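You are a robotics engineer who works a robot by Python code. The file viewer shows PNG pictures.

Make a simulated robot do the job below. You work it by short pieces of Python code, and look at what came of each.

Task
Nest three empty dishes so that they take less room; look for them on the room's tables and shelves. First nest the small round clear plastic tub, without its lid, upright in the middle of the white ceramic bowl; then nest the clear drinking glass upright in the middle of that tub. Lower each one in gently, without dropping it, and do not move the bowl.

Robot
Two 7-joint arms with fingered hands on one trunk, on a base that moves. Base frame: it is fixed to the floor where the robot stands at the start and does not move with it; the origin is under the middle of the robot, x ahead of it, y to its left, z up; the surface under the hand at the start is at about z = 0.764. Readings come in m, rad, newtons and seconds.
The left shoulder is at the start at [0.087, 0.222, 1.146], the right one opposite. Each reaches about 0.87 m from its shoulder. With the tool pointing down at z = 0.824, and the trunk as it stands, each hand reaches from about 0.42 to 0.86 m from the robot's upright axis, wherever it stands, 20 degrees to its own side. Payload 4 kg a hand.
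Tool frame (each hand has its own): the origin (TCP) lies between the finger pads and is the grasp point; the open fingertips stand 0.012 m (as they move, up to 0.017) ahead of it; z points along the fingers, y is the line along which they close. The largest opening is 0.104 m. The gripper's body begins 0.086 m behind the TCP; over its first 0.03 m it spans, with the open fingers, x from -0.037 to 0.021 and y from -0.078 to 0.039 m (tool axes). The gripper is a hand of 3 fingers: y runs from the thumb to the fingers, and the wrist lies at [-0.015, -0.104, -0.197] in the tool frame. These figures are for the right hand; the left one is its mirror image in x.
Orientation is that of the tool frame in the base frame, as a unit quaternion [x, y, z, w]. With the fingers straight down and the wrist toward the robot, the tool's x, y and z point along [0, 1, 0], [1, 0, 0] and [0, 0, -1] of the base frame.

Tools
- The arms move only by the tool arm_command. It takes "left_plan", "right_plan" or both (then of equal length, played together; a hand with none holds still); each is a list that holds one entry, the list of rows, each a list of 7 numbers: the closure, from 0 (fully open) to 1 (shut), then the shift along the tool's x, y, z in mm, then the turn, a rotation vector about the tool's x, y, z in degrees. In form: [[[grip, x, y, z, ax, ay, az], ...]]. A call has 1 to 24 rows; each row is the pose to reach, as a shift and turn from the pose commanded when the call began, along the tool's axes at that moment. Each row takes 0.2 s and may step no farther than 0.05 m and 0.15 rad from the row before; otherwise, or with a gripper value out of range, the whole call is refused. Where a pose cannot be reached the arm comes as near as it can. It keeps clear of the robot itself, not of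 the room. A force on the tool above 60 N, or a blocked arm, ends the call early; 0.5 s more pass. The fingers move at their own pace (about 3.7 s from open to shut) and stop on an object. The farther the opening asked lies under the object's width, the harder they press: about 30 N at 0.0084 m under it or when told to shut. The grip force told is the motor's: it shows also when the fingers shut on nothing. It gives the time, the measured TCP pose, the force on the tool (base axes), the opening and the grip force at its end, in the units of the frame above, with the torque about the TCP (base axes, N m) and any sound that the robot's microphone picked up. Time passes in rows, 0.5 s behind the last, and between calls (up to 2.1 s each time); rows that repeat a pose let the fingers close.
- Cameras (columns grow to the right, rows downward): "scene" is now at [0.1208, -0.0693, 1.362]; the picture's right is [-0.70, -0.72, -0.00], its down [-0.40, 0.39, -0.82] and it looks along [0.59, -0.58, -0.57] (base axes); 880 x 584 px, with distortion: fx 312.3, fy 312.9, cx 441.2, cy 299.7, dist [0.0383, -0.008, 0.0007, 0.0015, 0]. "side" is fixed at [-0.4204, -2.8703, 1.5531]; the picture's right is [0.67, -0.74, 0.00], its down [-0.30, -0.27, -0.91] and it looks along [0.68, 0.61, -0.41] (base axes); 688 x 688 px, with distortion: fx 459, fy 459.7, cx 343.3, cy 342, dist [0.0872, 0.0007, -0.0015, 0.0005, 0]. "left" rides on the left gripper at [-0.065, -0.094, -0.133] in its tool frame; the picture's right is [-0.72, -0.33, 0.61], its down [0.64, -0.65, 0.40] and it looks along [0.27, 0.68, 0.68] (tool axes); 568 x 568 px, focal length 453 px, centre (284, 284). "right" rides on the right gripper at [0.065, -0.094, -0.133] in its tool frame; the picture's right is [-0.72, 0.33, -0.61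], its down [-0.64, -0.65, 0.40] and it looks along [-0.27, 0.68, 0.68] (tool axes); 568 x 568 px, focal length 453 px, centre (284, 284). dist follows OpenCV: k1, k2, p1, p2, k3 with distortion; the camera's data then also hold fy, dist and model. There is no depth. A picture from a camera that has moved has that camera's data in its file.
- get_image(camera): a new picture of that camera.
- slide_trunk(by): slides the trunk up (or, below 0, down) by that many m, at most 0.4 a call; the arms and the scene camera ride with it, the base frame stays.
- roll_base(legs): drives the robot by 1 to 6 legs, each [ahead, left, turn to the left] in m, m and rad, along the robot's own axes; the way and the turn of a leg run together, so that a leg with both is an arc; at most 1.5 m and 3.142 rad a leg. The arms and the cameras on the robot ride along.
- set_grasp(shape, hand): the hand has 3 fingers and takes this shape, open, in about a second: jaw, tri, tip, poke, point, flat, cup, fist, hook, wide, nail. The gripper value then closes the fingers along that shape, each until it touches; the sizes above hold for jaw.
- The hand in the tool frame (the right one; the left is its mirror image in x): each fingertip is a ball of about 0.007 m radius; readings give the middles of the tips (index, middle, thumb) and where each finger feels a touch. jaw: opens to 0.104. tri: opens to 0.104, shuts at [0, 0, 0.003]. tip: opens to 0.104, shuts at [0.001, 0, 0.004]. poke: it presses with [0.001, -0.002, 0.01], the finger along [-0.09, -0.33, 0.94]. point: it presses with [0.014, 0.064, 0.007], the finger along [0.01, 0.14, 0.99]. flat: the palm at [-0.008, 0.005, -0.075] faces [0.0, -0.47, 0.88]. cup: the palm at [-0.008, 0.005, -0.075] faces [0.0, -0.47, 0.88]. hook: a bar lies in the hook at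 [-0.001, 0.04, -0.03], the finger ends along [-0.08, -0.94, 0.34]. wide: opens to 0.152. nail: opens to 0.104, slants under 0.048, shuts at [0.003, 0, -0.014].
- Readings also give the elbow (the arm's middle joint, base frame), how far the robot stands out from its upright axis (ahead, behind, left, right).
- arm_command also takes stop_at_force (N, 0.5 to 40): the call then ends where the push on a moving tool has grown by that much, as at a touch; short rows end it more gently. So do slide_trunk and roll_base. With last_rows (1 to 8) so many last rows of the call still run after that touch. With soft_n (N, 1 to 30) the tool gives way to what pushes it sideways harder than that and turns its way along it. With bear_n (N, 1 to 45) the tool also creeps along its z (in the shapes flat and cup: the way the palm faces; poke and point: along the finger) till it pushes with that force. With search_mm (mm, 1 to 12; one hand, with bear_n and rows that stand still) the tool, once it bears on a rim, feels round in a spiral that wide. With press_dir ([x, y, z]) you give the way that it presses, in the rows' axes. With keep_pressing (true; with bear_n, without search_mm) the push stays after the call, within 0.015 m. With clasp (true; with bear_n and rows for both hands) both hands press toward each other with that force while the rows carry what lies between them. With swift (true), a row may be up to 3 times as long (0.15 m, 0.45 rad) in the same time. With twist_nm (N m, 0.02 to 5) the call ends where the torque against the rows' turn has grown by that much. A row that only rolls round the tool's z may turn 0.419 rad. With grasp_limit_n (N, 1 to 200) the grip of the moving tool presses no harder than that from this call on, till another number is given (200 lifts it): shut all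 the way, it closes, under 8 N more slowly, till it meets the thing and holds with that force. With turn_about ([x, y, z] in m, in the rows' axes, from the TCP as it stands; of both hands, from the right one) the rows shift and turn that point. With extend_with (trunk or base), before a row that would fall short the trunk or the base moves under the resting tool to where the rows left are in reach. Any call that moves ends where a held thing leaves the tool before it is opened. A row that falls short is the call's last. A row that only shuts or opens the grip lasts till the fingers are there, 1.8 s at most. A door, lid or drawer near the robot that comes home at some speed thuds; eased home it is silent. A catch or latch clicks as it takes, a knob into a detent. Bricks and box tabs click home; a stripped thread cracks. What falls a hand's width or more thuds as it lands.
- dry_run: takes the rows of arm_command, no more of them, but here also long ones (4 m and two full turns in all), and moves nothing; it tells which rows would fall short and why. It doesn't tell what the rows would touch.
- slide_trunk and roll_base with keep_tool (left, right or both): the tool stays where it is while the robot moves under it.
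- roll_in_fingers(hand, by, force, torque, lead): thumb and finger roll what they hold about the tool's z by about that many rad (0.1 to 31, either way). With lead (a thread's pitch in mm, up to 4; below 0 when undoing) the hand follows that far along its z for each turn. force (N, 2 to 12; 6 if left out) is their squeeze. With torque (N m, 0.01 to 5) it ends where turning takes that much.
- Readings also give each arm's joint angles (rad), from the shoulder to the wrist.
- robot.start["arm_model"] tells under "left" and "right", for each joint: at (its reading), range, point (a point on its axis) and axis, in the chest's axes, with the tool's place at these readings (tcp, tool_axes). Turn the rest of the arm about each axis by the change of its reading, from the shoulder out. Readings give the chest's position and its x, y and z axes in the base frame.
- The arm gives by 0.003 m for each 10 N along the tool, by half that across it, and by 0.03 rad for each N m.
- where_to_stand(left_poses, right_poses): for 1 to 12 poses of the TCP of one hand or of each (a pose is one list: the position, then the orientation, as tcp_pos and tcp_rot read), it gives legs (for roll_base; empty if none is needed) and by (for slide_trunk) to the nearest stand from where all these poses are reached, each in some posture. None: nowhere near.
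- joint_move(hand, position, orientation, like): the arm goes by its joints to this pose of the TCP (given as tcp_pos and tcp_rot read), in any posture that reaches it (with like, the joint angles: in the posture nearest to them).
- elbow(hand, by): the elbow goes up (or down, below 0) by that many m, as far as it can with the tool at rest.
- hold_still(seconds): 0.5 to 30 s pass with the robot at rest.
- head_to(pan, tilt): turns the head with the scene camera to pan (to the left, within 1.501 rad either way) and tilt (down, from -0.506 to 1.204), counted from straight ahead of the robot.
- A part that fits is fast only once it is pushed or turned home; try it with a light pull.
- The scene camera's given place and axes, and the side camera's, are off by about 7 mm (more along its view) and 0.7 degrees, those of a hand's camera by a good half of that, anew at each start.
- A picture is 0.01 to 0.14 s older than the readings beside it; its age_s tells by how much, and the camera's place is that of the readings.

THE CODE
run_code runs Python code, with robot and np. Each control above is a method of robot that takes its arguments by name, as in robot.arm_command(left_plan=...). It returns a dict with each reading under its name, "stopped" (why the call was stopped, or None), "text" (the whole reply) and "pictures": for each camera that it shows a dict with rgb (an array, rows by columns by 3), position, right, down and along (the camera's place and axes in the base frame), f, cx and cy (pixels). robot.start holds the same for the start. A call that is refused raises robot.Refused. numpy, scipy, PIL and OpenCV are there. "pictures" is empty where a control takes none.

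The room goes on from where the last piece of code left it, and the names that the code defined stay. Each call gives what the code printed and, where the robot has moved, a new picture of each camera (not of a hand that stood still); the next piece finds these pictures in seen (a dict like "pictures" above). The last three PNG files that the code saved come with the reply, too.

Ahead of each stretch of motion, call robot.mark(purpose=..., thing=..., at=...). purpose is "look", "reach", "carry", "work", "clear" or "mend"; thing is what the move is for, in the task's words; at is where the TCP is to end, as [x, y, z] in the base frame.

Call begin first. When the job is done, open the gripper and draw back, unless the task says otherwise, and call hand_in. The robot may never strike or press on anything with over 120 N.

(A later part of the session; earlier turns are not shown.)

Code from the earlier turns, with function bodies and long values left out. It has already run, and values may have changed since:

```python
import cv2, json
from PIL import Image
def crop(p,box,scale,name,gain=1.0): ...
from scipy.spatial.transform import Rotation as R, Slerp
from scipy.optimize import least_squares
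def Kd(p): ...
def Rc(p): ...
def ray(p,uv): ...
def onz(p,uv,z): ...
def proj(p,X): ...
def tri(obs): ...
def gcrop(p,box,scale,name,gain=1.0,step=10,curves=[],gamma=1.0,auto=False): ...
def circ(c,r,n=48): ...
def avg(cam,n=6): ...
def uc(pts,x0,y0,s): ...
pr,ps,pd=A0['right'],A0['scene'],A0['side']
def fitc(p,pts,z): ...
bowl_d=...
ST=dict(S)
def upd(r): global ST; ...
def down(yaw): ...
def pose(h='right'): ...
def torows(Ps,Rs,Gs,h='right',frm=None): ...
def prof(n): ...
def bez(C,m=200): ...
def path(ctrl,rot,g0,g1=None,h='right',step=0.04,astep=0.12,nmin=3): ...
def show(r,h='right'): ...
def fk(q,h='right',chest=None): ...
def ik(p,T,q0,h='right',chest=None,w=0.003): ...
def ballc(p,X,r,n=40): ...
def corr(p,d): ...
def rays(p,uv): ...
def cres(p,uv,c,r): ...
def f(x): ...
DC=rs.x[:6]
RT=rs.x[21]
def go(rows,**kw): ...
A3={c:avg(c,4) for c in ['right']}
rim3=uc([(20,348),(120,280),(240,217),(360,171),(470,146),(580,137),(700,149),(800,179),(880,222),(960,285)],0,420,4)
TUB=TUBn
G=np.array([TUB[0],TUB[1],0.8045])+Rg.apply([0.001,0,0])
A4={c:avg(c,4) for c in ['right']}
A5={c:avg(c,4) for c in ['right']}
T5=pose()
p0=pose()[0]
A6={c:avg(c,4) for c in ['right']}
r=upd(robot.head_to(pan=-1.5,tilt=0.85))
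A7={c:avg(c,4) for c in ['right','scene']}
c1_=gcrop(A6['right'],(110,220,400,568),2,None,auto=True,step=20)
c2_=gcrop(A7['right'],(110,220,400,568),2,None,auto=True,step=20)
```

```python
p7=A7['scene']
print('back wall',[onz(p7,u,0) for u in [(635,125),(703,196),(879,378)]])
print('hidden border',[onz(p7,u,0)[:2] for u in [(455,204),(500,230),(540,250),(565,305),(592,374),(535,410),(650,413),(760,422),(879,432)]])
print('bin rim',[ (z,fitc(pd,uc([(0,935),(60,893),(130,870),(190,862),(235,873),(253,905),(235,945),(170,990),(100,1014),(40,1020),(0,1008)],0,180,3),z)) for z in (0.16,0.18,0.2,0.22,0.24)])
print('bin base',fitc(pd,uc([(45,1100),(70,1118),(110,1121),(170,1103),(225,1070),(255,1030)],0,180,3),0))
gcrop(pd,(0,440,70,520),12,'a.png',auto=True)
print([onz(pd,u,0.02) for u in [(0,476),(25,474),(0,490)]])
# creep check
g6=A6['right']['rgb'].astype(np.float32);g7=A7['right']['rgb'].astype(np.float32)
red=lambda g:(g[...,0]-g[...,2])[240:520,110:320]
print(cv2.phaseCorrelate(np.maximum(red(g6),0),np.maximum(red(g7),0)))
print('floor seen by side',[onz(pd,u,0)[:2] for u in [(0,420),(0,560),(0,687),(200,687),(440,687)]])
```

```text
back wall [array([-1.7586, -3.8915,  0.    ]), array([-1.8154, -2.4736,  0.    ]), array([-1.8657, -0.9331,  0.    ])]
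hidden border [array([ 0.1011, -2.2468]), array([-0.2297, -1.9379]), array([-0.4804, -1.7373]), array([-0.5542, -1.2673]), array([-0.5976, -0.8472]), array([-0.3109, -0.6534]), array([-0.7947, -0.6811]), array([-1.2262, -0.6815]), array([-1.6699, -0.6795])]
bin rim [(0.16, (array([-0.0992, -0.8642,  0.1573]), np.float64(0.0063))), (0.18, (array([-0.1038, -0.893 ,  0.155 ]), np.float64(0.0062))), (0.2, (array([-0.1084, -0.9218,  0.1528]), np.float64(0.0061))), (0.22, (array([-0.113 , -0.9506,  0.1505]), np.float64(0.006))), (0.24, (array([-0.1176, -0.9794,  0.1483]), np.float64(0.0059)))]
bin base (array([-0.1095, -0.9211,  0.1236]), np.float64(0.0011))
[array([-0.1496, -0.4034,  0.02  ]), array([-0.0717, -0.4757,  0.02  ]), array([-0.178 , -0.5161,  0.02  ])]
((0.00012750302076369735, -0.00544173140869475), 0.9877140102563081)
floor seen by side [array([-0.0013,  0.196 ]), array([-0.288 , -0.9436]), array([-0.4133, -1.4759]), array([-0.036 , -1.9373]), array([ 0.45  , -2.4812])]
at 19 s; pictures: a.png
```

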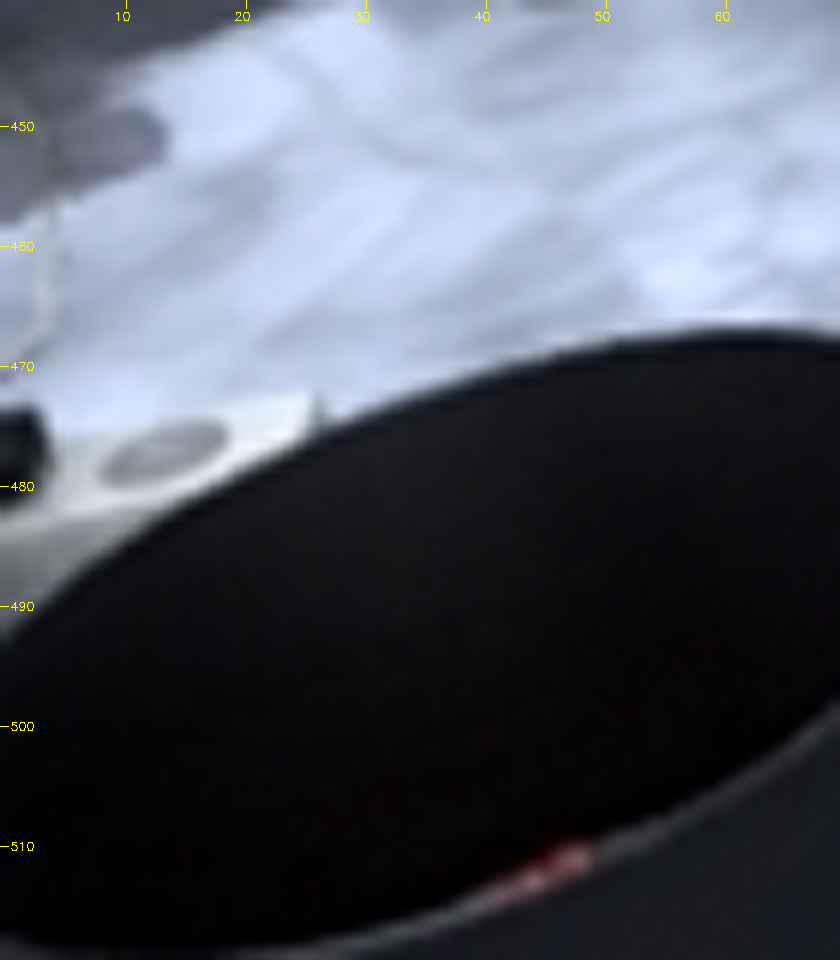

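```python
qn=np.array(ST['right_joint angles'])
for bx in (-0.2,-0.16):
  for dz in (0.12,0.18,0.24):
    ch=(np.array([bx,-2.28,1.137+dz]),np.eye(3))
    for nm,p,yaw in (('bowl',[0.39,-2.61,0.735],-25),('glass',[0.615,-2.57,1.205],-15),('glass up',[0.615,-2.57,1.24],-15),('out',[0.44,-2.6,1.22],-20)):
        q,e=ik(np.array(p),down(yaw),qn,chest=ch);print(bx,dz,nm,np.round(q,2),round(e,4),fk(q,chest=ch)[2][3])
```

```text
-0.2 0.12 bowl [ 0.34  0.69 -0.62  1.37  0.2  -0.97  1.11] 0.0 [ 0.0006 -2.6851  1.0271]
-0.2 0.12 glass [ 1.51  0.55 -0.41  0.47  0.57 -1.32  0.32] 0.0005 [ 0.2026 -2.5575  1.307 ]
-0.2 0.12 glass up [ 1.65  0.52 -0.39  0.27  0.56 -1.29  0.25] 0.0018 [ 0.1999 -2.5356  1.348 ]
-0.2 0.12 out [ 1.01  0.93 -0.27  1.63  0.75 -1.86  0.73] 0.0 [ 0.1245 -2.7073  1.213 ]
-0.2 0.18 bowl [ 0.37  0.59 -0.66  1.13  0.13 -0.8   1.14] 0.0001 [ 0.0103 -2.6568  1.0725]
-0.2 0.18 glass [ 1.36  0.56 -0.43  0.61  0.58 -1.29  0.38] 0.0003 [ 0.1996 -2.5751  1.32  ]
-0.2 0.18 glass up [ 1.44  0.56 -0.42  0.54  0.58 -1.32  0.35] 0.0004 [ 0.2019 -2.5668  1.3452]
-0.2 0.18 out [ 0.88  0.92 -0.28  1.7   0.72 -1.77  0.77] 0.0 [ 0.1065 -2.7156  1.2397]
-0.2 0.24 bowl [ 0.43  0.46 -0.68  0.79  0.05 -0.59  1.18] 0.0001 [ 0.0323 -2.6146  1.1227]
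-0.2 0.24 glass [ 1.26  0.54 -0.44  0.65  0.57 -1.22  0.42] 0.0002 [ 0.1945 -2.581   1.3452]
-0.2 0.24 glass up [ 1.32  0.55 -0.43  0.64  0.58 -1.27  0.4 ] 0.0003 [ 0.1976 -2.5787  1.3644]
-0.2 0.24 out [ 0.76  0.91 -0.31  1.72  0.67 -1.66  0.8 ] 0.0 [ 0.0881 -2.7201  1.2707]
-0.16 0.12 bowl [ 0.24  0.74 -0.61  1.53  0.17 -1.    1.16] 0.0 [ 0.0072 -2.7025  1.0259]
-0.16 0.12 glass [ 1.32  0.67 -0.41  0.93  0.62 -1.52  0.46] 0.0001 [ 0.2278 -2.6123  1.2585]
-0.16 0.12 glass up [ 1.4   0.67 -0.4   0.86  0.62 -1.55  0.43] 0.0002 [ 0.2315 -2.6033  1.2834]
-0.16 0.12 out [ 0.93  0.98 -0.2   1.8   0.81 -1.93  0.79] 0.0 [ 0.1456 -2.7249  1.2044]
-0.16 0.18 bowl [ 0.26  0.65 -0.65  1.31  0.08 -0.85  1.19] 0.0001 [ 0.0147 -2.6767  1.0689]
-0.16 0.18 glass [ 1.2   0.67 -0.42  1.    0.61 -1.45  0.51] 0.0001 [ 0.2195 -2.6224  1.2812]
-0.16 0.18 glass up [ 1.27  0.67 -0.41  0.96  0.62 -1.49  0.48] 0.0001 [ 0.2246 -2.6173  1.3022]
-0.16 0.18 out [ 0.79  0.97 -0.22  1.86  0.76 -1.83  0.83] 0.0 [ 0.1246 -2.7329  1.2316]
-0.16 0.24 bowl [ 0.3   0.53 -0.68  1.01 -0.01 -0.67  1.24] 0.0001 [ 0.0312 -2.641   1.1142]
-0.16 0.24 glass [ 1.1   0.65 -0.45  1.03  0.59 -1.37  0.54] 0.0001 [ 0.2102 -2.6268  1.3095]
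-0.16 0.24 glass up [ 1.15  0.66 -0.43  1.02  0.61 -1.42  0.52] 0.0001 [ 0.2156 -2.6249  1.3274]
-0.16 0.24 out [ 0.67  0.96 -0.26  1.89  0.7  -1.72  0.86] 0.0 [ 0.1034 -2.7373  1.2636]
at 19 s; pictures: none, as the robot has not moved
```

```python
robot.mark(purpose='carry',thing='small round clear plastic tub',at=[-0.22,-0.28,0.99])
r=upd(robot.slide_trunk(by=0.16));print(r['stopped'],r['right_tcp_pos'],r.get('right_touch'))
if r['stopped'] is None:
    r=upd(robot.head_to(pan=-0.45,tilt=0.7))
    r=upd(robot.roll_base(legs=[[-0.85,0,0]]));show(r)
A8={c:avg(c,3) for c in ['right','scene']}
gcrop(A8['scene'],(0,0,880,584),2,'b.png',gain=1.7,step=40)
print(cv2.phaseCorrelate(np.maximum(red(g6),0),np.maximum(red(A8['right']['rgb'].astype(np.float32)),0)))
```

```text
None [0.6309, -0.2809, 0.9884] [[0.0046, 0.0455, -0.0068], [-0.0099, 0.0464, 0.0036], [-0.0002, -0.0523, -0.008]]
stopped None
  time_s 27.1
  right_tcp_pos [-0.2093, -0.2807, 0.9895]
  right_tcp_rot [0.866, 0.501, -0.001, 0.003]
  right_contact_force [0.7, 1.0, -0.7]
  right_torque [0.01, -0.03, 0.0]
  right_width 0.0983
  right_gripper_force 5.4
  right_shape wide
  right_fingertips [[0.0047, 0.055, 0.0037], [-0.011, 0.0518, 0.0038], [0.0001, -0.0604, 0.0005]]
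  right_touch [[0.0046, 0.047, -0.0082], [-0.0095, 0.046, 0.0031], [0.0005, -0.0509, -0.0076]]
  right_joint angles [0.6, 0.761, -0.506, 1.724, 0.377, -1.564, 1.112]
  right_elbow [-0.5699, -0.4136, 1.124]
  robot x, y, heading [-0.8393, -0.0003, -0.003]
  stands out [0.692, 0.309, 0.297, 0.497]
  chest position [-0.8361, -0.0009, 1.2967]
((-0.029935839024886945, -2.2296928287530875), 0.34736868407991195)
at 27 s; pictures: scene, right, left, side, b.png
```

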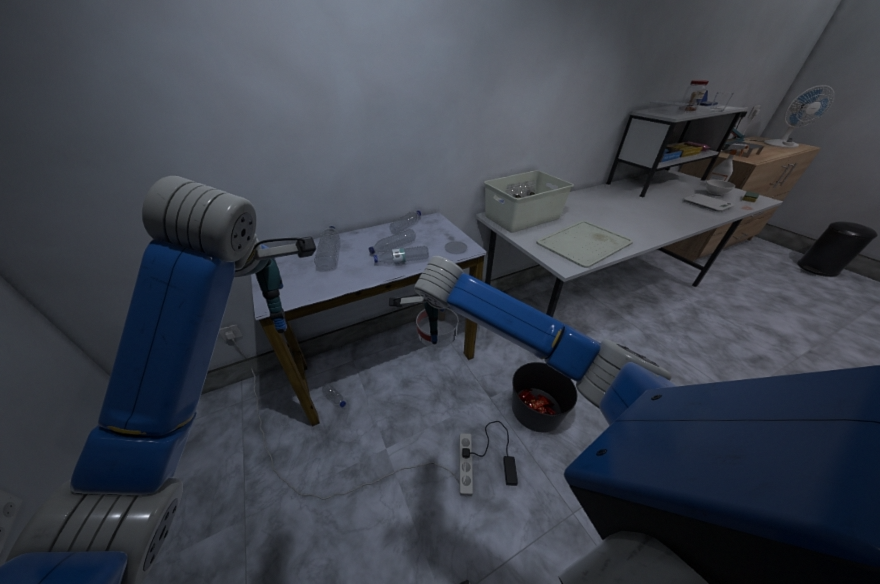

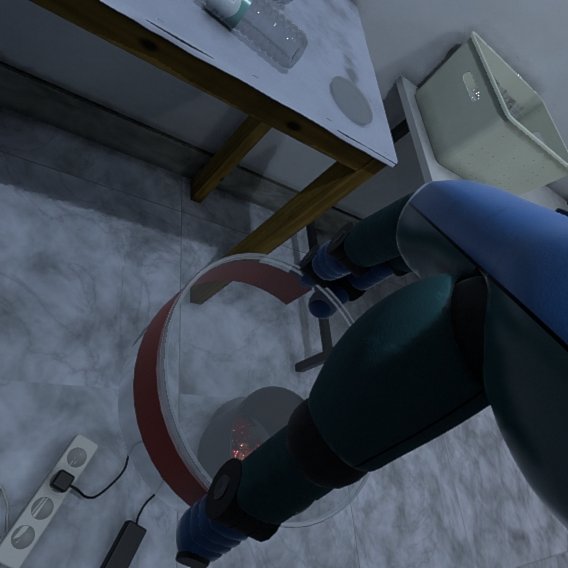

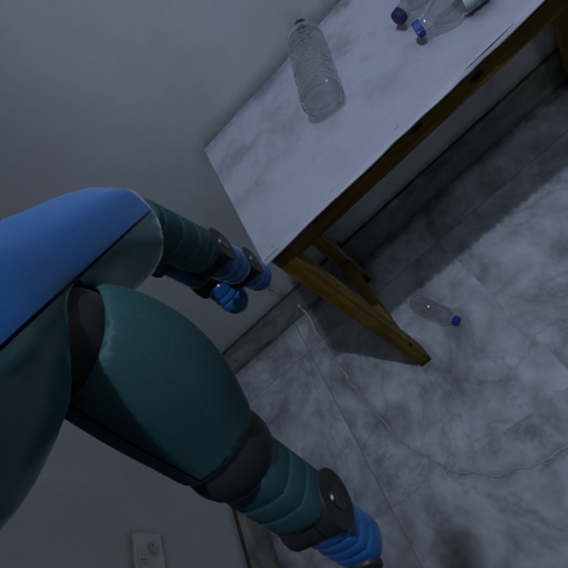

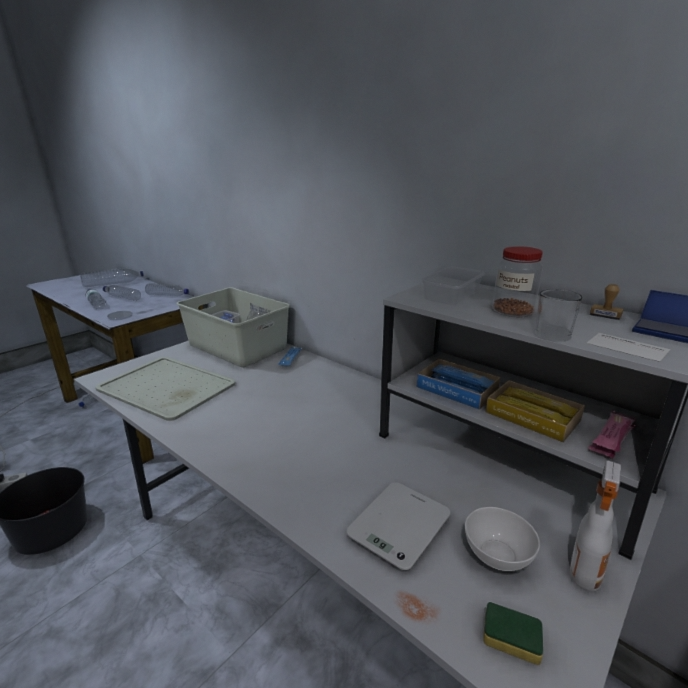

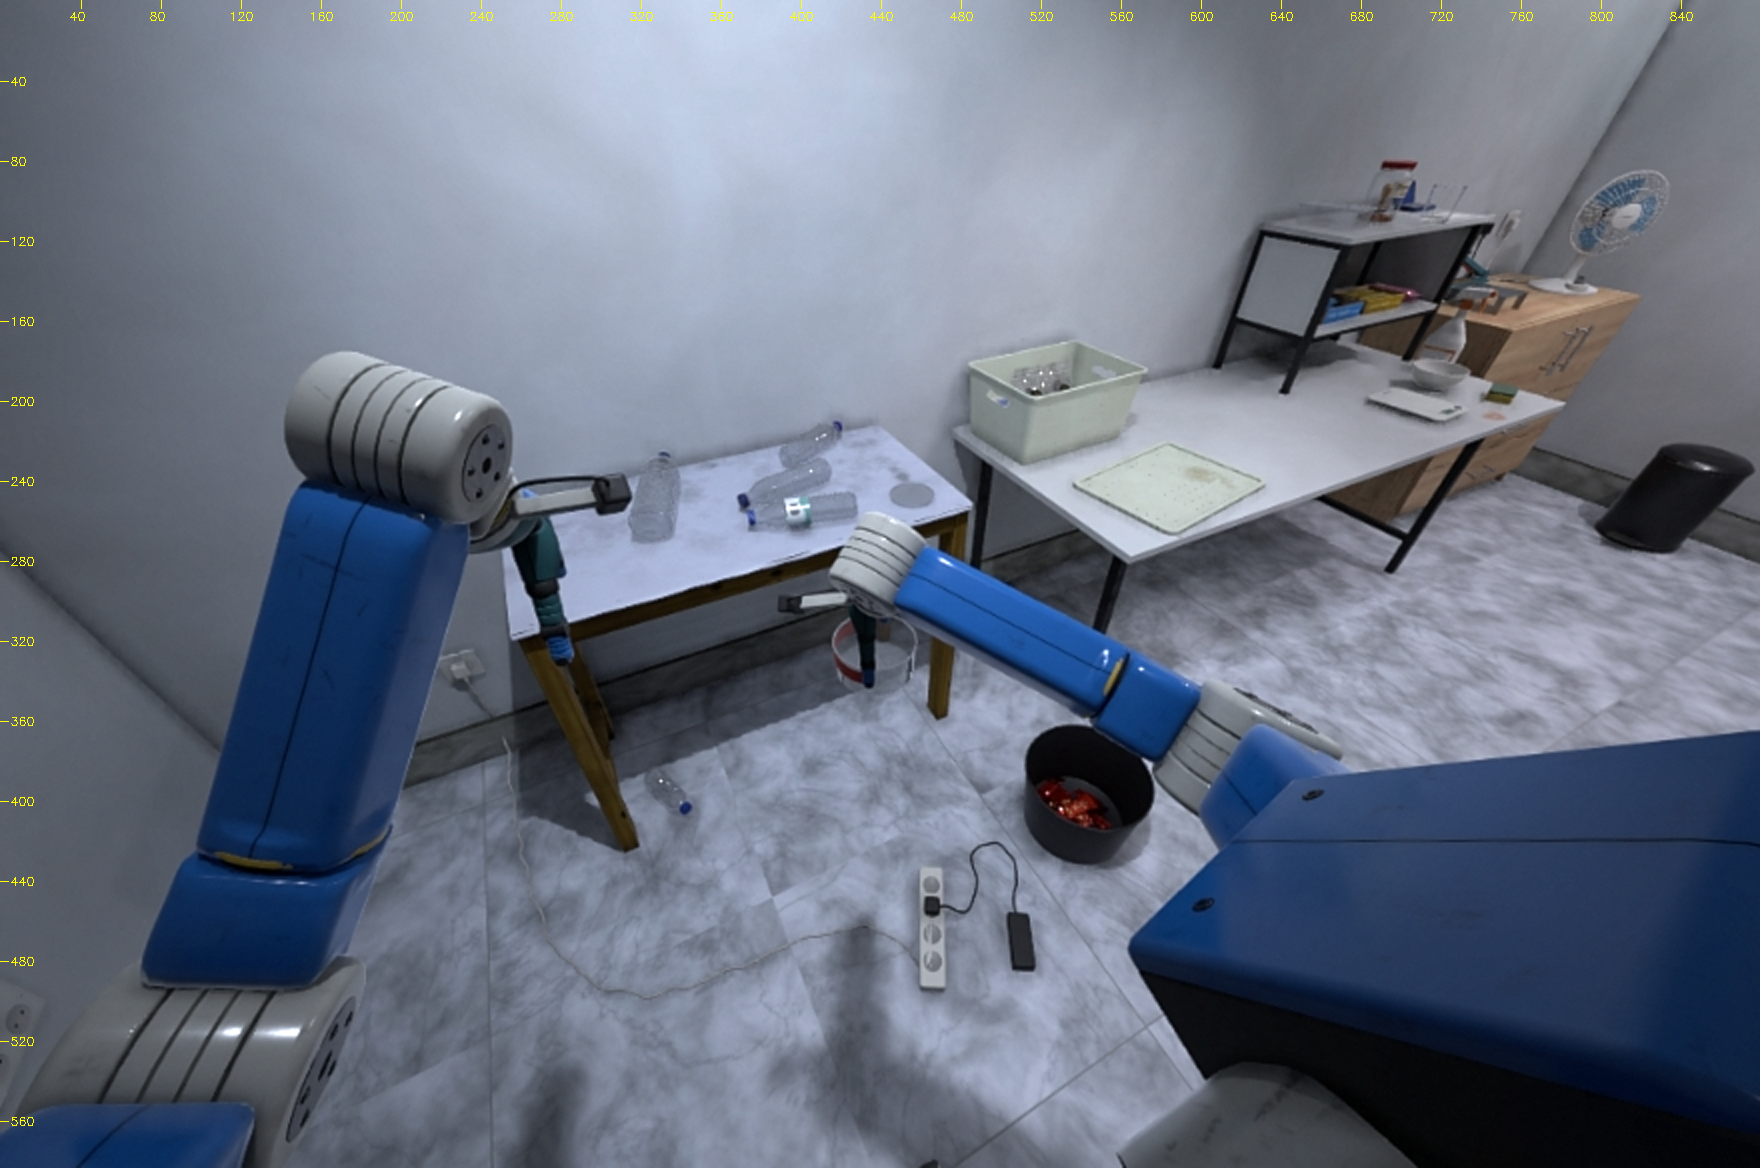

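```python
p8=A8['scene']
print('strip',[onz(p8,u,0)[:2] for u in [(460,494),(473,494),(517,485)]])
print('shelf leg foot',tri([(pd,(383.5,436)),(p8,(642,196)),(p7,(379,107.5))]))
print('shelf corner',tri([(pd,(383.5,300)),(p8,(673,119)),(ps,(678.5,138.5))]))
print('table corner',tri([(pd,(74,379)),(p8,(564.5,277.5))]),tri([(p8,(782,201)),(p7,(458.5,77.5)),(ps,(763.5,215))]))
print('bowl',tri([(pd,(502,535)),(p8,(720,183.5)),(p7,(418.5,74))]))
print('leg',onz(p8,(695,286),0))
c1_=gcrop(A7['right'],(110,220,400,568),2,None,auto=True,step=20);c2_=gcrop(A8['right'],(110,220,400,568),2,None,auto=True,step=20)
Image.fromarray(np.hstack([c1_,c2_])).save('a.png')
```

```text
strip [array([-0.288 , -0.3317]), array([-0.3122, -0.3818]), array([-0.3653, -0.5727])]
shelf leg foot (array([ 0.572 , -2.1475,  0.6753]), [array([-0.3,  1.3]), array([-0.3, -1. ]), array([0.4, 0.4])])
shelf corner (array([ 0.5671, -2.1279,  1.1245]), [array([-1.4,  3. ]), array([ 1.2, -1.4]), array([-1.4, -0.3])])
table corner (array([ 0.0742, -1.0304,  0.6834]), [array([ 0.1, -0.1]), array([0. , 0.1])]) (array([ 0.1254, -2.8473,  0.6635]), [array([ 0.1, -0.1]), array([ 0.2, -0.4]), array([-0.5,  0.5])])
bowl (array([ 0.3912, -2.6106,  0.7331]), [array([-0.8,  1.8]), array([ 0. , -0.6]), array([-0.2,  0.1])])
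leg [ 0.195  -2.6552  0.    ]
at 27 s; pictures: a.png
```

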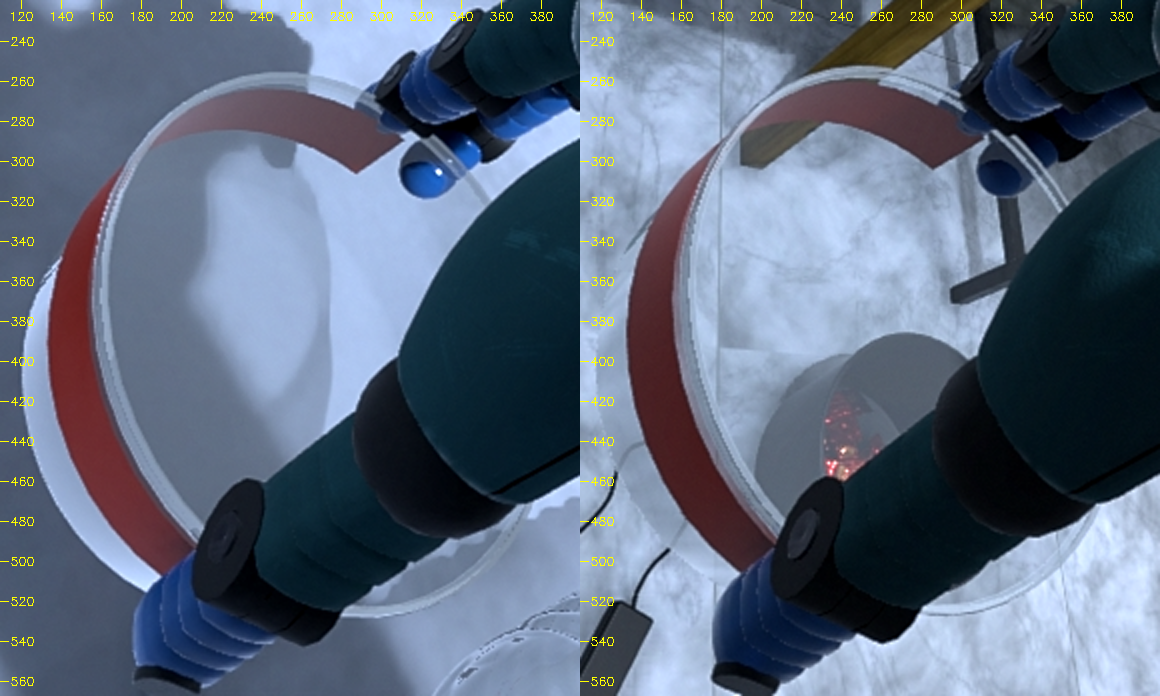

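```python
def leg_to(x,y):
    bx,by,h=ST['robot x, y, heading'];d=R.from_euler('z',-h).apply([x-bx,y-by,0]);return [float(d[0]),float(d[1]),0.0]
robot.mark(purpose='carry',thing='small round clear plastic tub',at=[0.43,-2.555,0.99])
r=upd(robot.roll_base(legs=[leg_to(-0.78,-1.25)]));print(r['stopped'],r['robot x, y, heading'],r.get('right_touch'))
if r['stopped'] is None:
    r=upd(robot.roll_base(legs=[leg_to(-0.195,-2.275)]));show(r)
A9={c:avg(c,5) for c in ['right','scene','side']};T9=pose()
gcrop(A9['scene'],(240,60,640,460),3,'b.png',gain=1.7,step=20)
```

```text
None [-0.7726, -1.2642, 0.008] [[0.0052, 0.0463, -0.007], [-0.0102, 0.046, 0.0042], [-0.0015, -0.0513, -0.0086]]
stopped None
  time_s 40.1
  right_tcp_pos [0.4262, -2.5459, 0.9891]
  right_tcp_rot [0.866, 0.501, -0.002, 0.002]
  right_contact_force [0.0, 0.3, -0.4]
  right_torque [0.0, 0.0, 0.02]
  right_width 0.0982
  right_gripper_force 5.0
  right_shape wide
  right_fingertips [[0.0059, 0.0544, 0.004], [-0.011, 0.0518, 0.0038], [0.0001, -0.0604, 0.0005]]
  right_touch [[0.0057, 0.0469, -0.0066], [-0.0099, 0.0458, 0.0038], [-0.0009, -0.0514, -0.0075]]
  right_joint angles [0.6, 0.759, -0.506, 1.73, 0.377, -1.567, 1.114]
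  right_elbow [0.0673, -2.6812, 1.125]
  robot x, y, heading [-0.206, -2.2667, -0.001]
  stands out [0.693, 0.325, 0.297, 0.497]
  chest position [-0.2005, -2.2676, 1.2966]
at 40 s; pictures: scene, right, left, side, b.png
```

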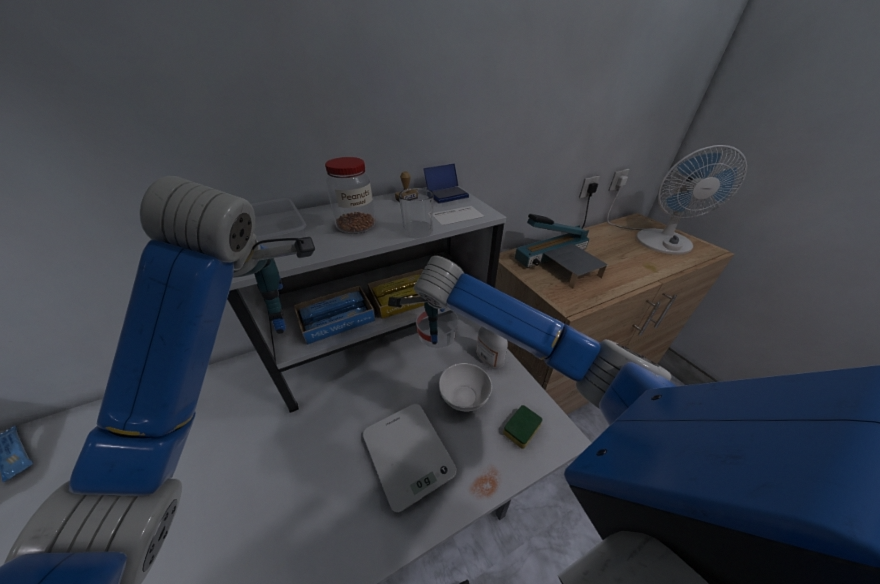

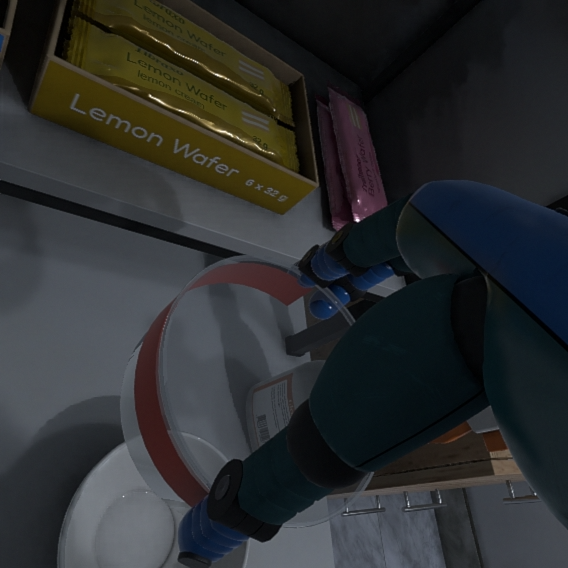

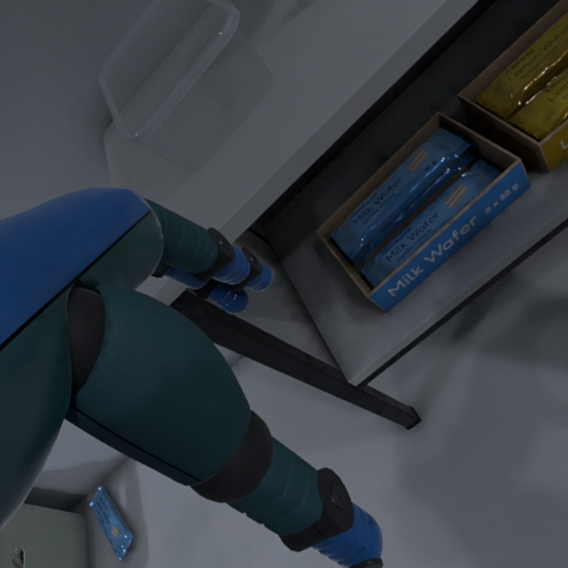

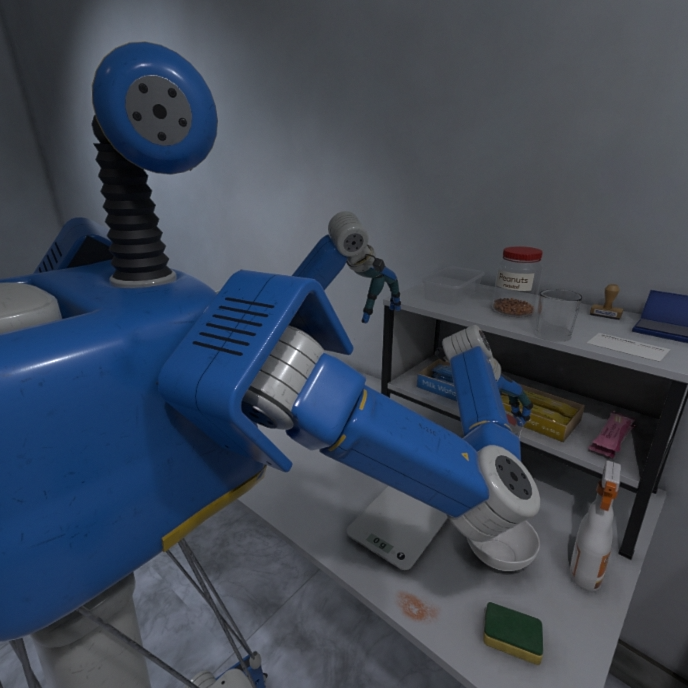

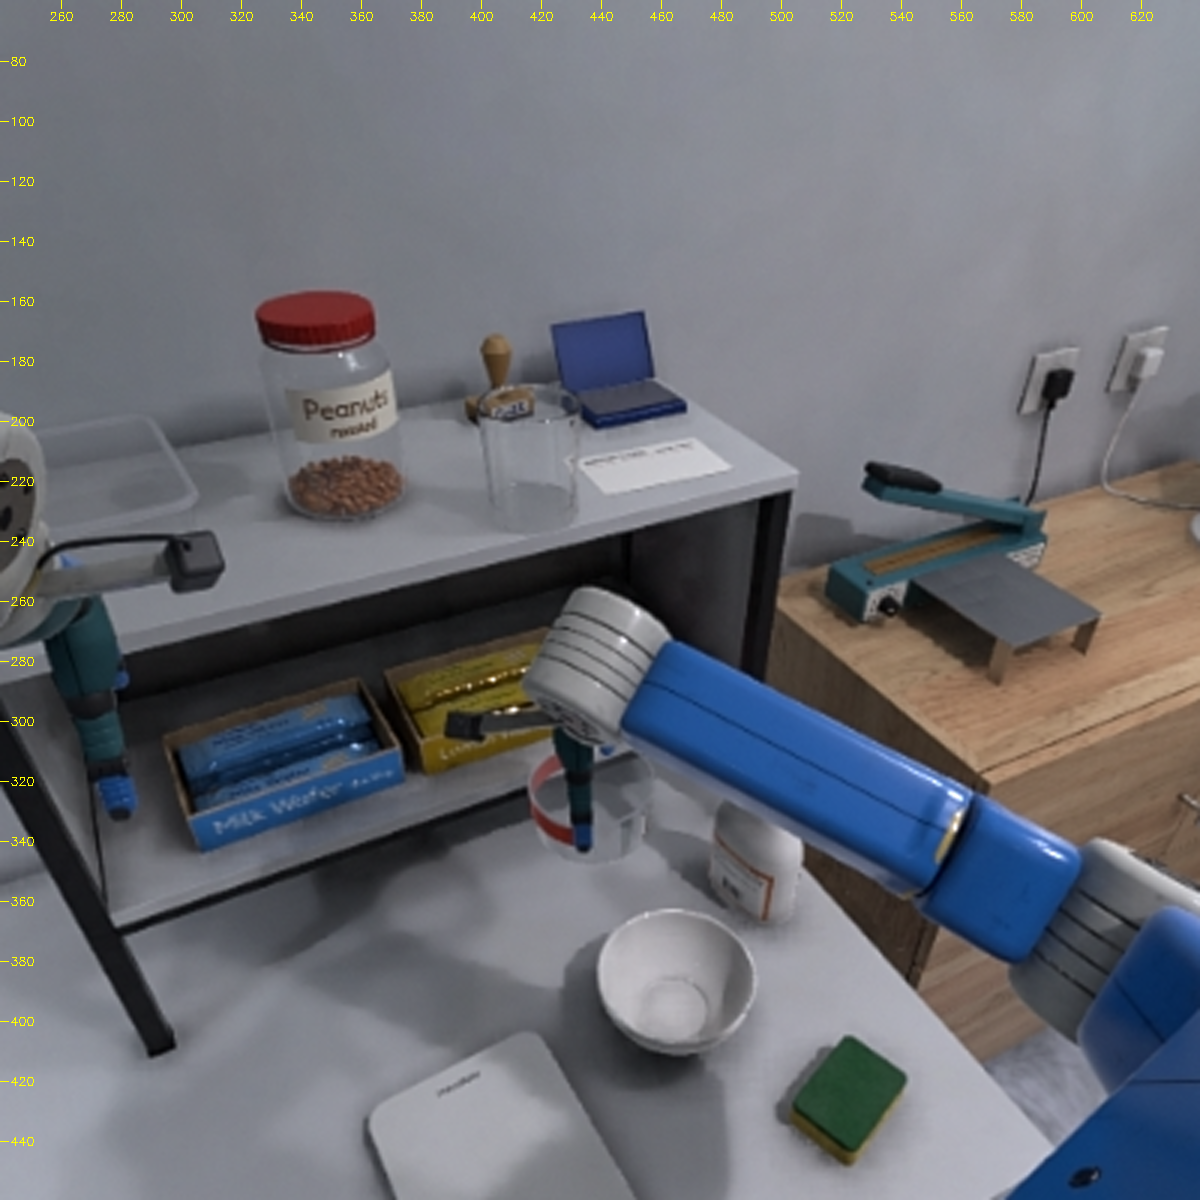

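```python
gcrop(A9['right'],(40,240,400,568),4,'a.png',auto=True,step=20)
gcrop(A9['scene'],(430,352,502,420),14,'b.png',auto=True)
gcrop(A9['scene'],(385,178,450,245),14,'c.png',auto=True)
```

```text
at 40 s; pictures: a.png, b.png, c.png
```

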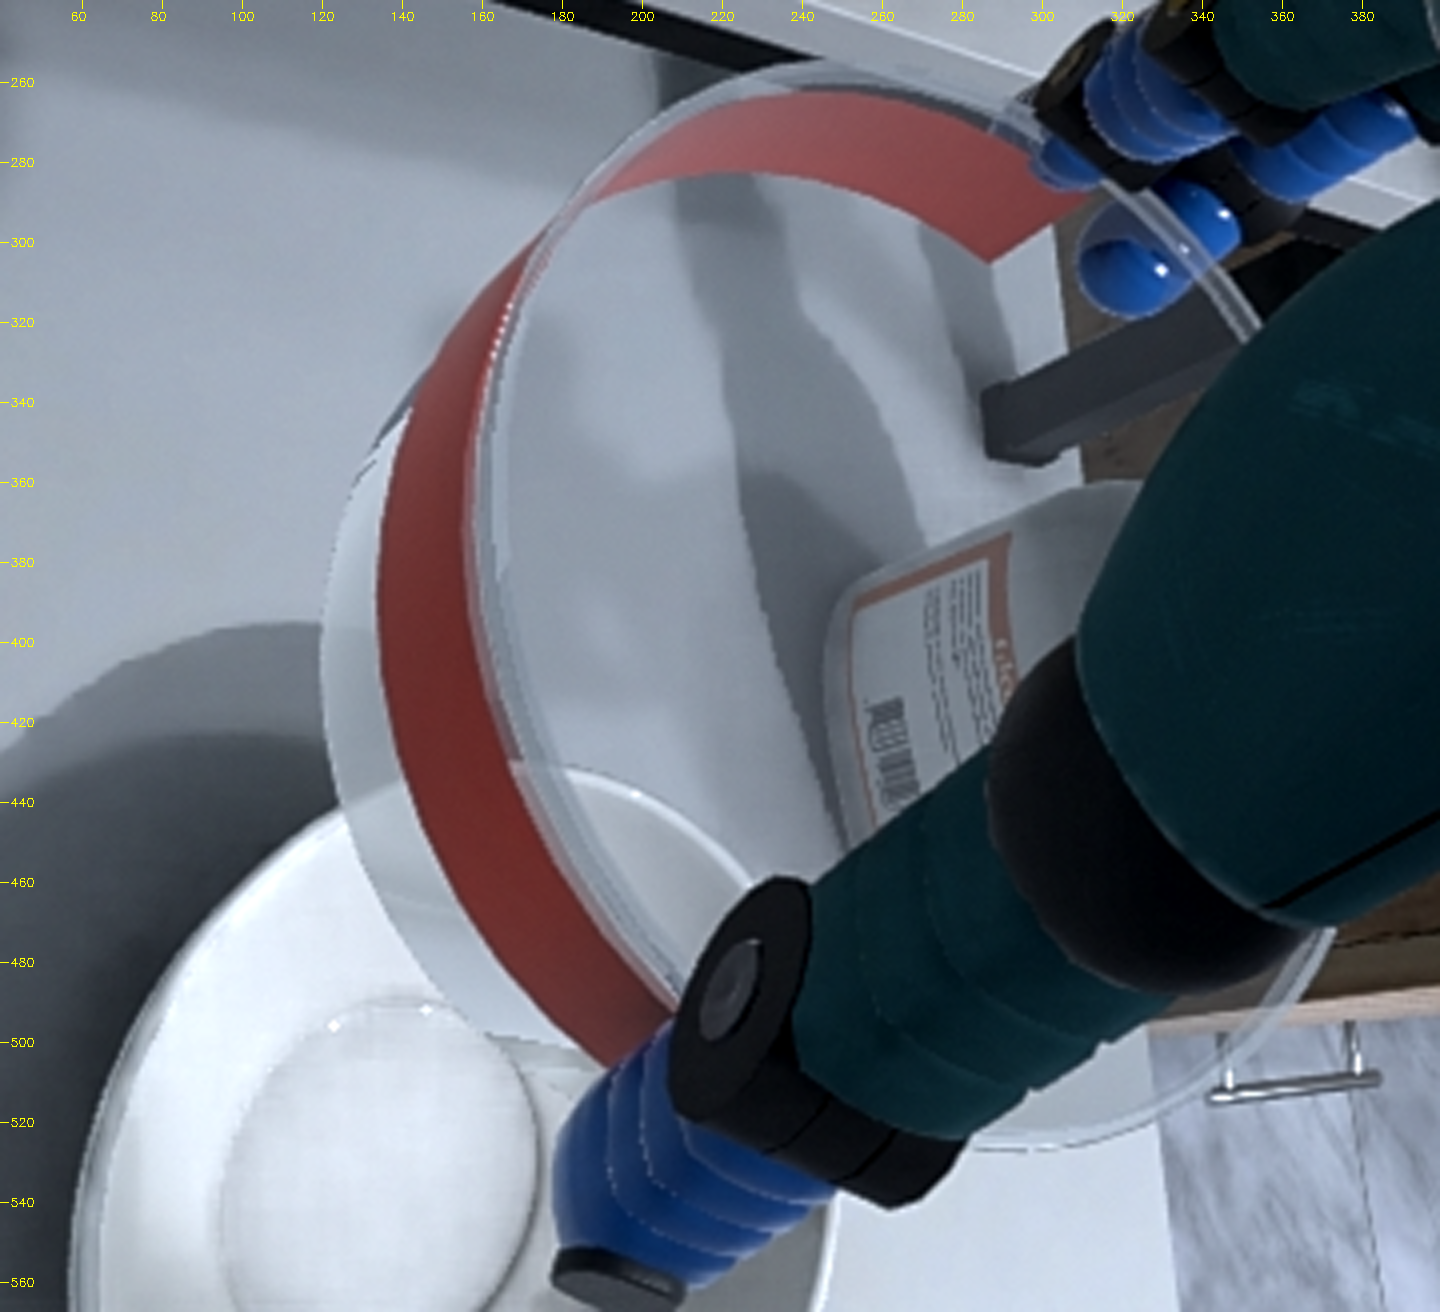

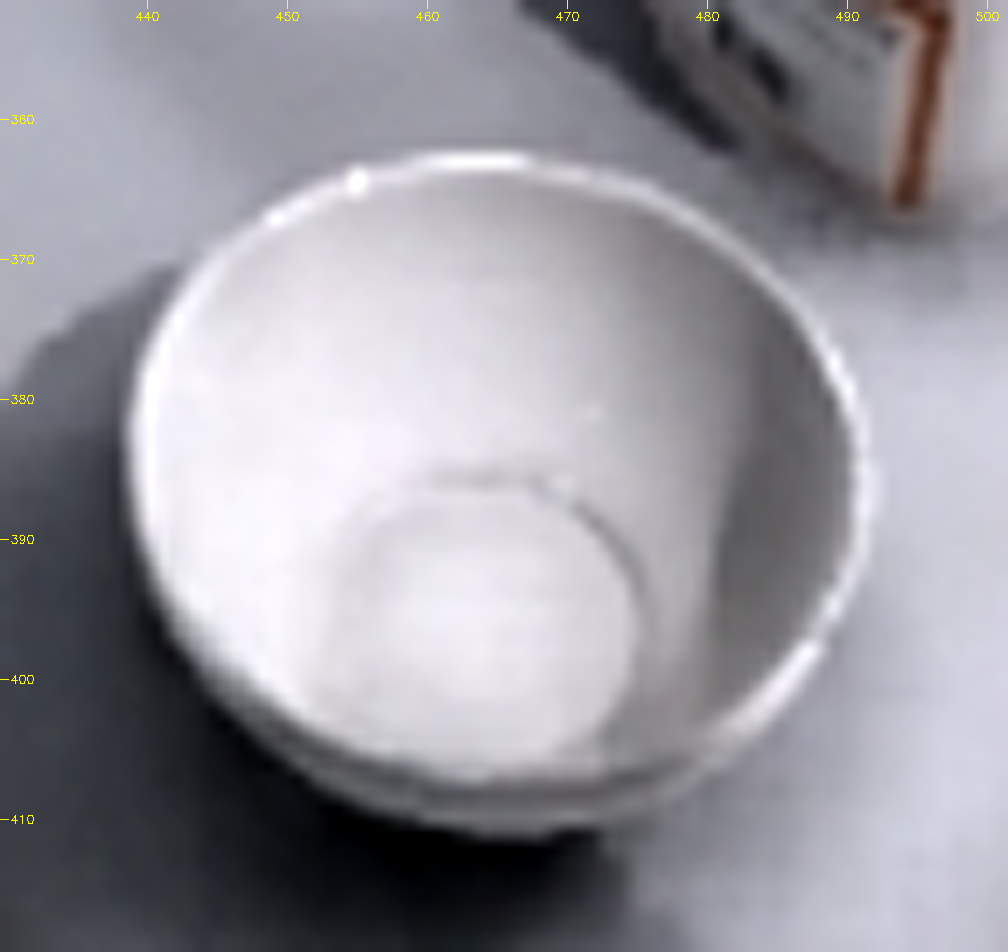

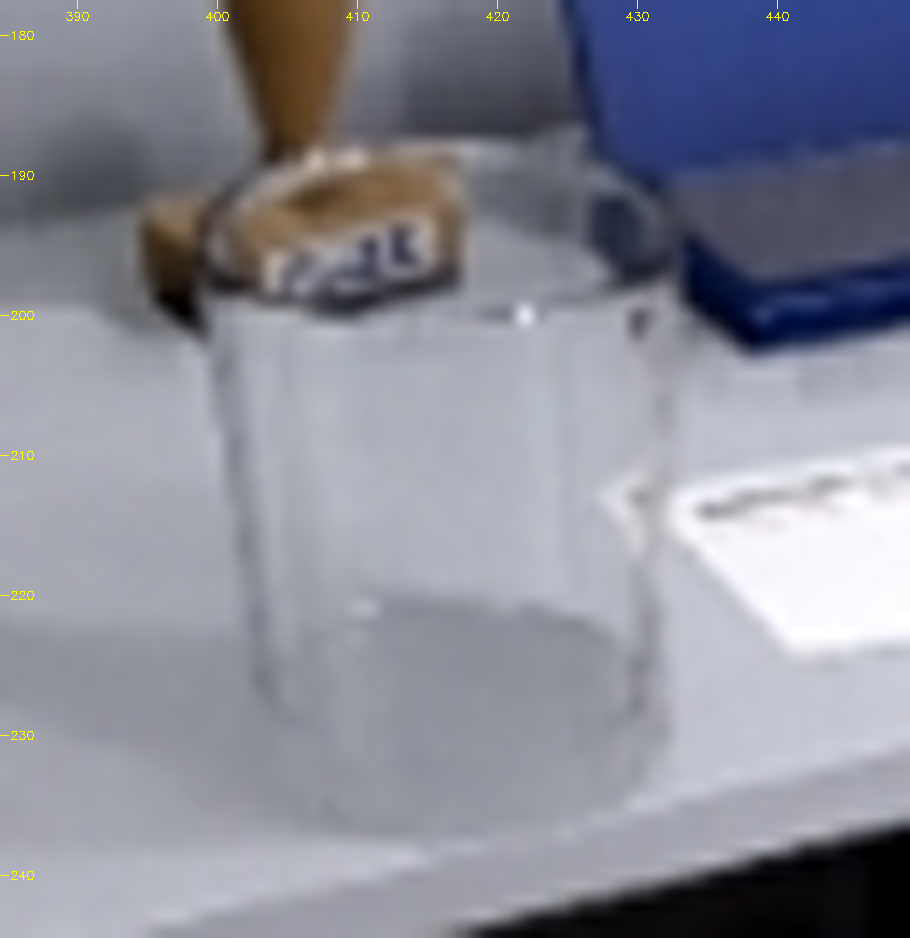

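```python
from scipy.ndimage import map_coordinates, gaussian_filter
# recalibrate with the close views and the felt rim
rim4=uc([(420,104),(330,120),(250,172),(195,255),(163,360),(158,470),(178,590),(222,700),(280,785),(335,838),(500,113),(560,138),(620,180),(680,240),(730,308)],110,220,3)
rim5=uc([(430,105),(340,120),(255,175),(205,255),(176,360),(171,470),(190,590),(235,703),(290,788),(500,113),(560,138),(690,252),(730,308),(580,925),(630,915),(690,878),(740,828)],110,220,3)
rim5c=T5[0]+T5[1].apply([0,-0.0030,-0.0094])
def f2(x):
    d=x[:6];c4=np.r_[x[22:24],x[20]];c5=np.r_[x[24:26],x[20]]
    e=T5[1].inv().apply(c5-rim5c)
    return np.r_[f(x[:22])*0.6,cres(corr(A3['right'],d),rim3,c4,x[21])/1.5,cres(corr(A4['right'],d),rim4,c4,x[21])/1.5,cres(corr(A5['right'],d),rim5,c5,x[21])/1.0,e[1]/0.0005,e[2]/0.0006,(x[21]-0.0492)/0.0004]
x0=np.r_[DC,.75,-.358,.81,.75,-.358,.79,.662,-.312,.81,.662,-.312,.79,.7065,-.335,.814,.05,TUB[:2],TUB[:2]]
rs=least_squares(f2,x0,x_scale=0.001);print(rs.x,np.std(rs.fun),rs.fun[-3:]);DC=rs.x[:6];RT=rs.x[21]
print('tub in tool at grip',T5[1].inv().apply(np.r_[rs.x[24:26],rs.x[20]]-T5[0]))
def intool(p,T):
    q=dict(p);q['position']=T[1].inv().apply(np.array(p['position'])-T[0])
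    for k in('right','down','along'): q[k]=T[1].inv().apply(p[k])
    return q
CT=intool(corr(A5['right'],DC),T5);print(CT['position'],intool(corr(A9['right'],DC),T9)['position'])
def ring(x,r,h,ang):
    return x[:3]+R.from_rotvec([x[3],x[4],0]).apply(np.c_[r*np.cos(ang),r*np.sin(ang),h+0*ang])
def bandfit(img,x,shape=None,verbose=False):
    g=img.astype(float);Rn=gaussian_filter((g[...,0]-g[...,2])/(g.sum(-1)+10),0.6);Gn=gaussian_filter(g[...,1]+g[...,2],0.6)
    sh=np.array([RT+0.0003,RT-0.0005,0.0238]) if shape is None else shape
    segs=[(0,np.radians(np.arange(-62,8,3.))),(1,np.radians(np.arange(-62,8,3.))),(0,np.radians(np.arange(48,80,2.))),(1,np.radians(np.arange(50,86,2.)))]
    def model(x,sh,k,ang): return proj(CT,ring(x,sh[k],[0.005,sh[2]][k],ang))
    for w in (7,4,3):
        obs=[]
        for k,ang in segs:
            u=model(x,sh,k,ang);t=model(x,sh,k,ang+0.01)-u;n=np.c_[t[:,1],-t[:,0]];n/=np.linalg.norm(n,axis=1)[:,None]
            n*=np.sign(((model(x,sh,1-k,ang)-u)*n).sum(1))[:,None]
            s=np.arange(-w,w+.01,0.1);Q=u[:,None]+s[None,:,None]*n[:,None]
            pr_=map_coordinates(Rn,[Q[...,1],Q[...,0]],order=3);i=np.argmax(np.gradient(pr_,axis=1),1)
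            obs.append((k,ang,u+s[i][:,None]*n,n))
        def ff(y):
            s_=y[5:] if shape is None else sh
            o=[((model(y[:5],s_,k,ang)-e)*n).sum(1) for k,ang,e,n in obs]
            if shape is None: o+= [[(y[5]-RT-0.0003)/1e-5,y[3]/3e-4,y[4]/3e-4]]
            return np.concatenate(o)
        r_=least_squares(ff,np.r_[x,sh] if shape is None else x,loss='soft_l1',f_scale=0.5,x_scale=0.001);x=r_.x[:5]
        if shape is None: sh=r_.x[5:]
    return x,sh,np.median(abs(r_.fun))
x4,SH,e=bandfit(A4['right']['rgb'],np.array([0,-0.002,-0.009,0,0]));print(x4,SH,e)
for nm,A in (('5',A5),('6',A6),('8',A8),('9',A9)):
    x,_,e=bandfit(A['right']['rgb'],x4,SH);print(nm,x[:3],np.degrees(x[3:]),e)
X9=x
h9=corr(A9['right'],DC)
bowl9=uc([(78,1290),(86,1170),(120,1060),(185,948),(260,868),(335,817),(390,792),(570,774),(640,795),(700,836),(742,878),(833,1220),(821,1300)],40,240,4)
bot9=uc([(222,1220),(240,1120),(290,1045),(350,1008),(410,1000),(460,1018),(510,1062),(538,1130),(535,1210),(495,1295),(238,1300)],40,240,4)
bowl9s=uc([(480,160),(357,182),(275,220),(190,300),(140,420),(150,540),(215,665),(330,760),(470,795),(600,788),(720,740),(810,650),(865,500),(840,375),(760,268),(640,188)],430,352,14)
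for z in (0.73,0.735,0.74,0.745,0.75): print(z,fitc(h9,bowl9,z),fitc(A9['scene'],bowl9s,z),fitc(pd,bowl_d,z))
for z in (0.675,0.68,0.685,0.69): print(z,fitc(h9,bot9,z))
```

```text
[-0.0003 -0.0016 -0.0044 -0.0039  0.0007  0.0006  0.7513 -0.3571  0.8084
  0.7511 -0.3569  0.7893  0.6626 -0.3105  0.8077  0.6627 -0.3105  0.7887
  0.7073 -0.3332  0.8136  0.0501  0.6274 -0.2794  0.6272 -0.2792] 0.8474113577278288 [0.2119 1.3594 2.2744]
tub in tool at grip [-0.0008 -0.0029 -0.0086]
[ 0.0686 -0.0963 -0.136 ] [ 0.0675 -0.0953 -0.1371]
[ 0.0002 -0.004  -0.0072  0.     -0.    ] [0.0504 0.05   0.023 ] 0.16994824526448313
5 [-0.0006 -0.0034 -0.0085] [ 1.4645 -0.6179] 0.14495153418468307
6 [-0.0008 -0.003  -0.0074] [ 1.1104 -2.7241] 0.2731390240266258
8 [-0.0011 -0.0021 -0.0056] [0.2066 0.9538] 0.20655623491237068
9 [-0.0006 -0.0039 -0.0095] [ 1.8076 -1.3347] 0.2581317417785702
0.73 (array([ 0.3724, -2.6267,  0.0823]), np.float64(0.0004)) (array([ 0.3885, -2.6081,  0.0765]), np.float64(0.001)) (array([ 0.4052, -2.604 ,  0.0768]), np.float64(0.0008))
0.735 (array([ 0.3725, -2.6244,  0.0813]), np.float64(0.0004)) (array([ 0.3855, -2.6062,  0.076 ]), np.float64(0.001)) (array([ 0.4002, -2.6056,  0.0764]), np.float64(0.0008))
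0.74 (array([ 0.3726, -2.622 ,  0.0802]), np.float64(0.0004)) (array([ 0.3826, -2.6043,  0.0756]), np.float64(0.001)) (array([ 0.3952, -2.6072,  0.0759]), np.float64(0.0008))
0.745 (array([ 0.3726, -2.6196,  0.0792]), np.float64(0.0004)) (array([ 0.3797, -2.6024,  0.0751]), np.float64(0.001)) (array([ 0.3902, -2.6088,  0.0754]), np.float64(0.0008))
0.75 (array([ 0.3727, -2.6173,  0.0781]), np.float64(0.0004)) (array([ 0.3768, -2.6005,  0.0746]), np.float64(0.001)) (array([ 0.3851, -2.6104,  0.075 ]), np.float64(0.0008))
0.675 (array([ 0.3739, -2.624 ,  0.0371]), np.float64(0.0005))
0.68 (array([ 0.374 , -2.622 ,  0.0367]), np.float64(0.0005))
0.685 (array([ 0.374 , -2.6199,  0.0363]), np.float64(0.0005))
0.69 (array([ 0.374 , -2.6179,  0.0358]), np.float64(0.0005))
at 40 s; pictures: none, as the robot has not moved
```

```python
BOWL=np.array([0.375,-2.613,0.757]);tc=np.array([-0.0007,-0.003,0])
Rb=down(-30);G=np.r_[BOWL[:2],0.832]-Rb.apply(tc)
robot.mark(purpose='carry',thing='small round clear plastic tub into the white ceramic bowl',at=[float(G[0]),float(G[1]),0.75])
r=go(path([G+[0,0,0.08],G],Rb,1,1,step=0.025))
A10={c:avg(c,5) for c in ['right','scene','side']};T10=pose()
gcrop(A10['right'],(40,240,400,568),4,'a.png',auto=True,step=20)
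```

```text
stopped None
  time_s 42.9
  right_tcp_pos [0.3802, -2.6152, 0.8318]
  right_tcp_rot [0.866, 0.501, -0.002, 0.0]
  right_contact_force [0.7, 0.5, 0.1]
  right_torque [0.0, 0.03, 0.0]
  right_width 0.0982
  right_gripper_force 4.9
  right_shape wide
  right_fingertips [[0.0059, 0.0544, 0.004], [-0.011, 0.0518, 0.0038], [0.0001, -0.0604, 0.0005]]
  right_touch [[0.0052, 0.0472, -0.0063], [-0.0107, 0.0465, 0.0045], [-0.0007, -0.0508, -0.0076]]
  right_joint angles [0.312, 0.778, -0.541, 1.583, 0.243, -1.161, 1.147]
  right_elbow [-0.0114, -2.699, 1.0807]
  right joints allow a turn about the tool's z of [2.094, -2.269]
  robot x, y, heading [-0.2061, -2.2667, -0.001]
  stands out [0.687, 0.325, 0.297, 0.514]
  chest position [-0.2002, -2.2704, 1.2969]
at 43 s; pictures: scene, right, side, a.png
```

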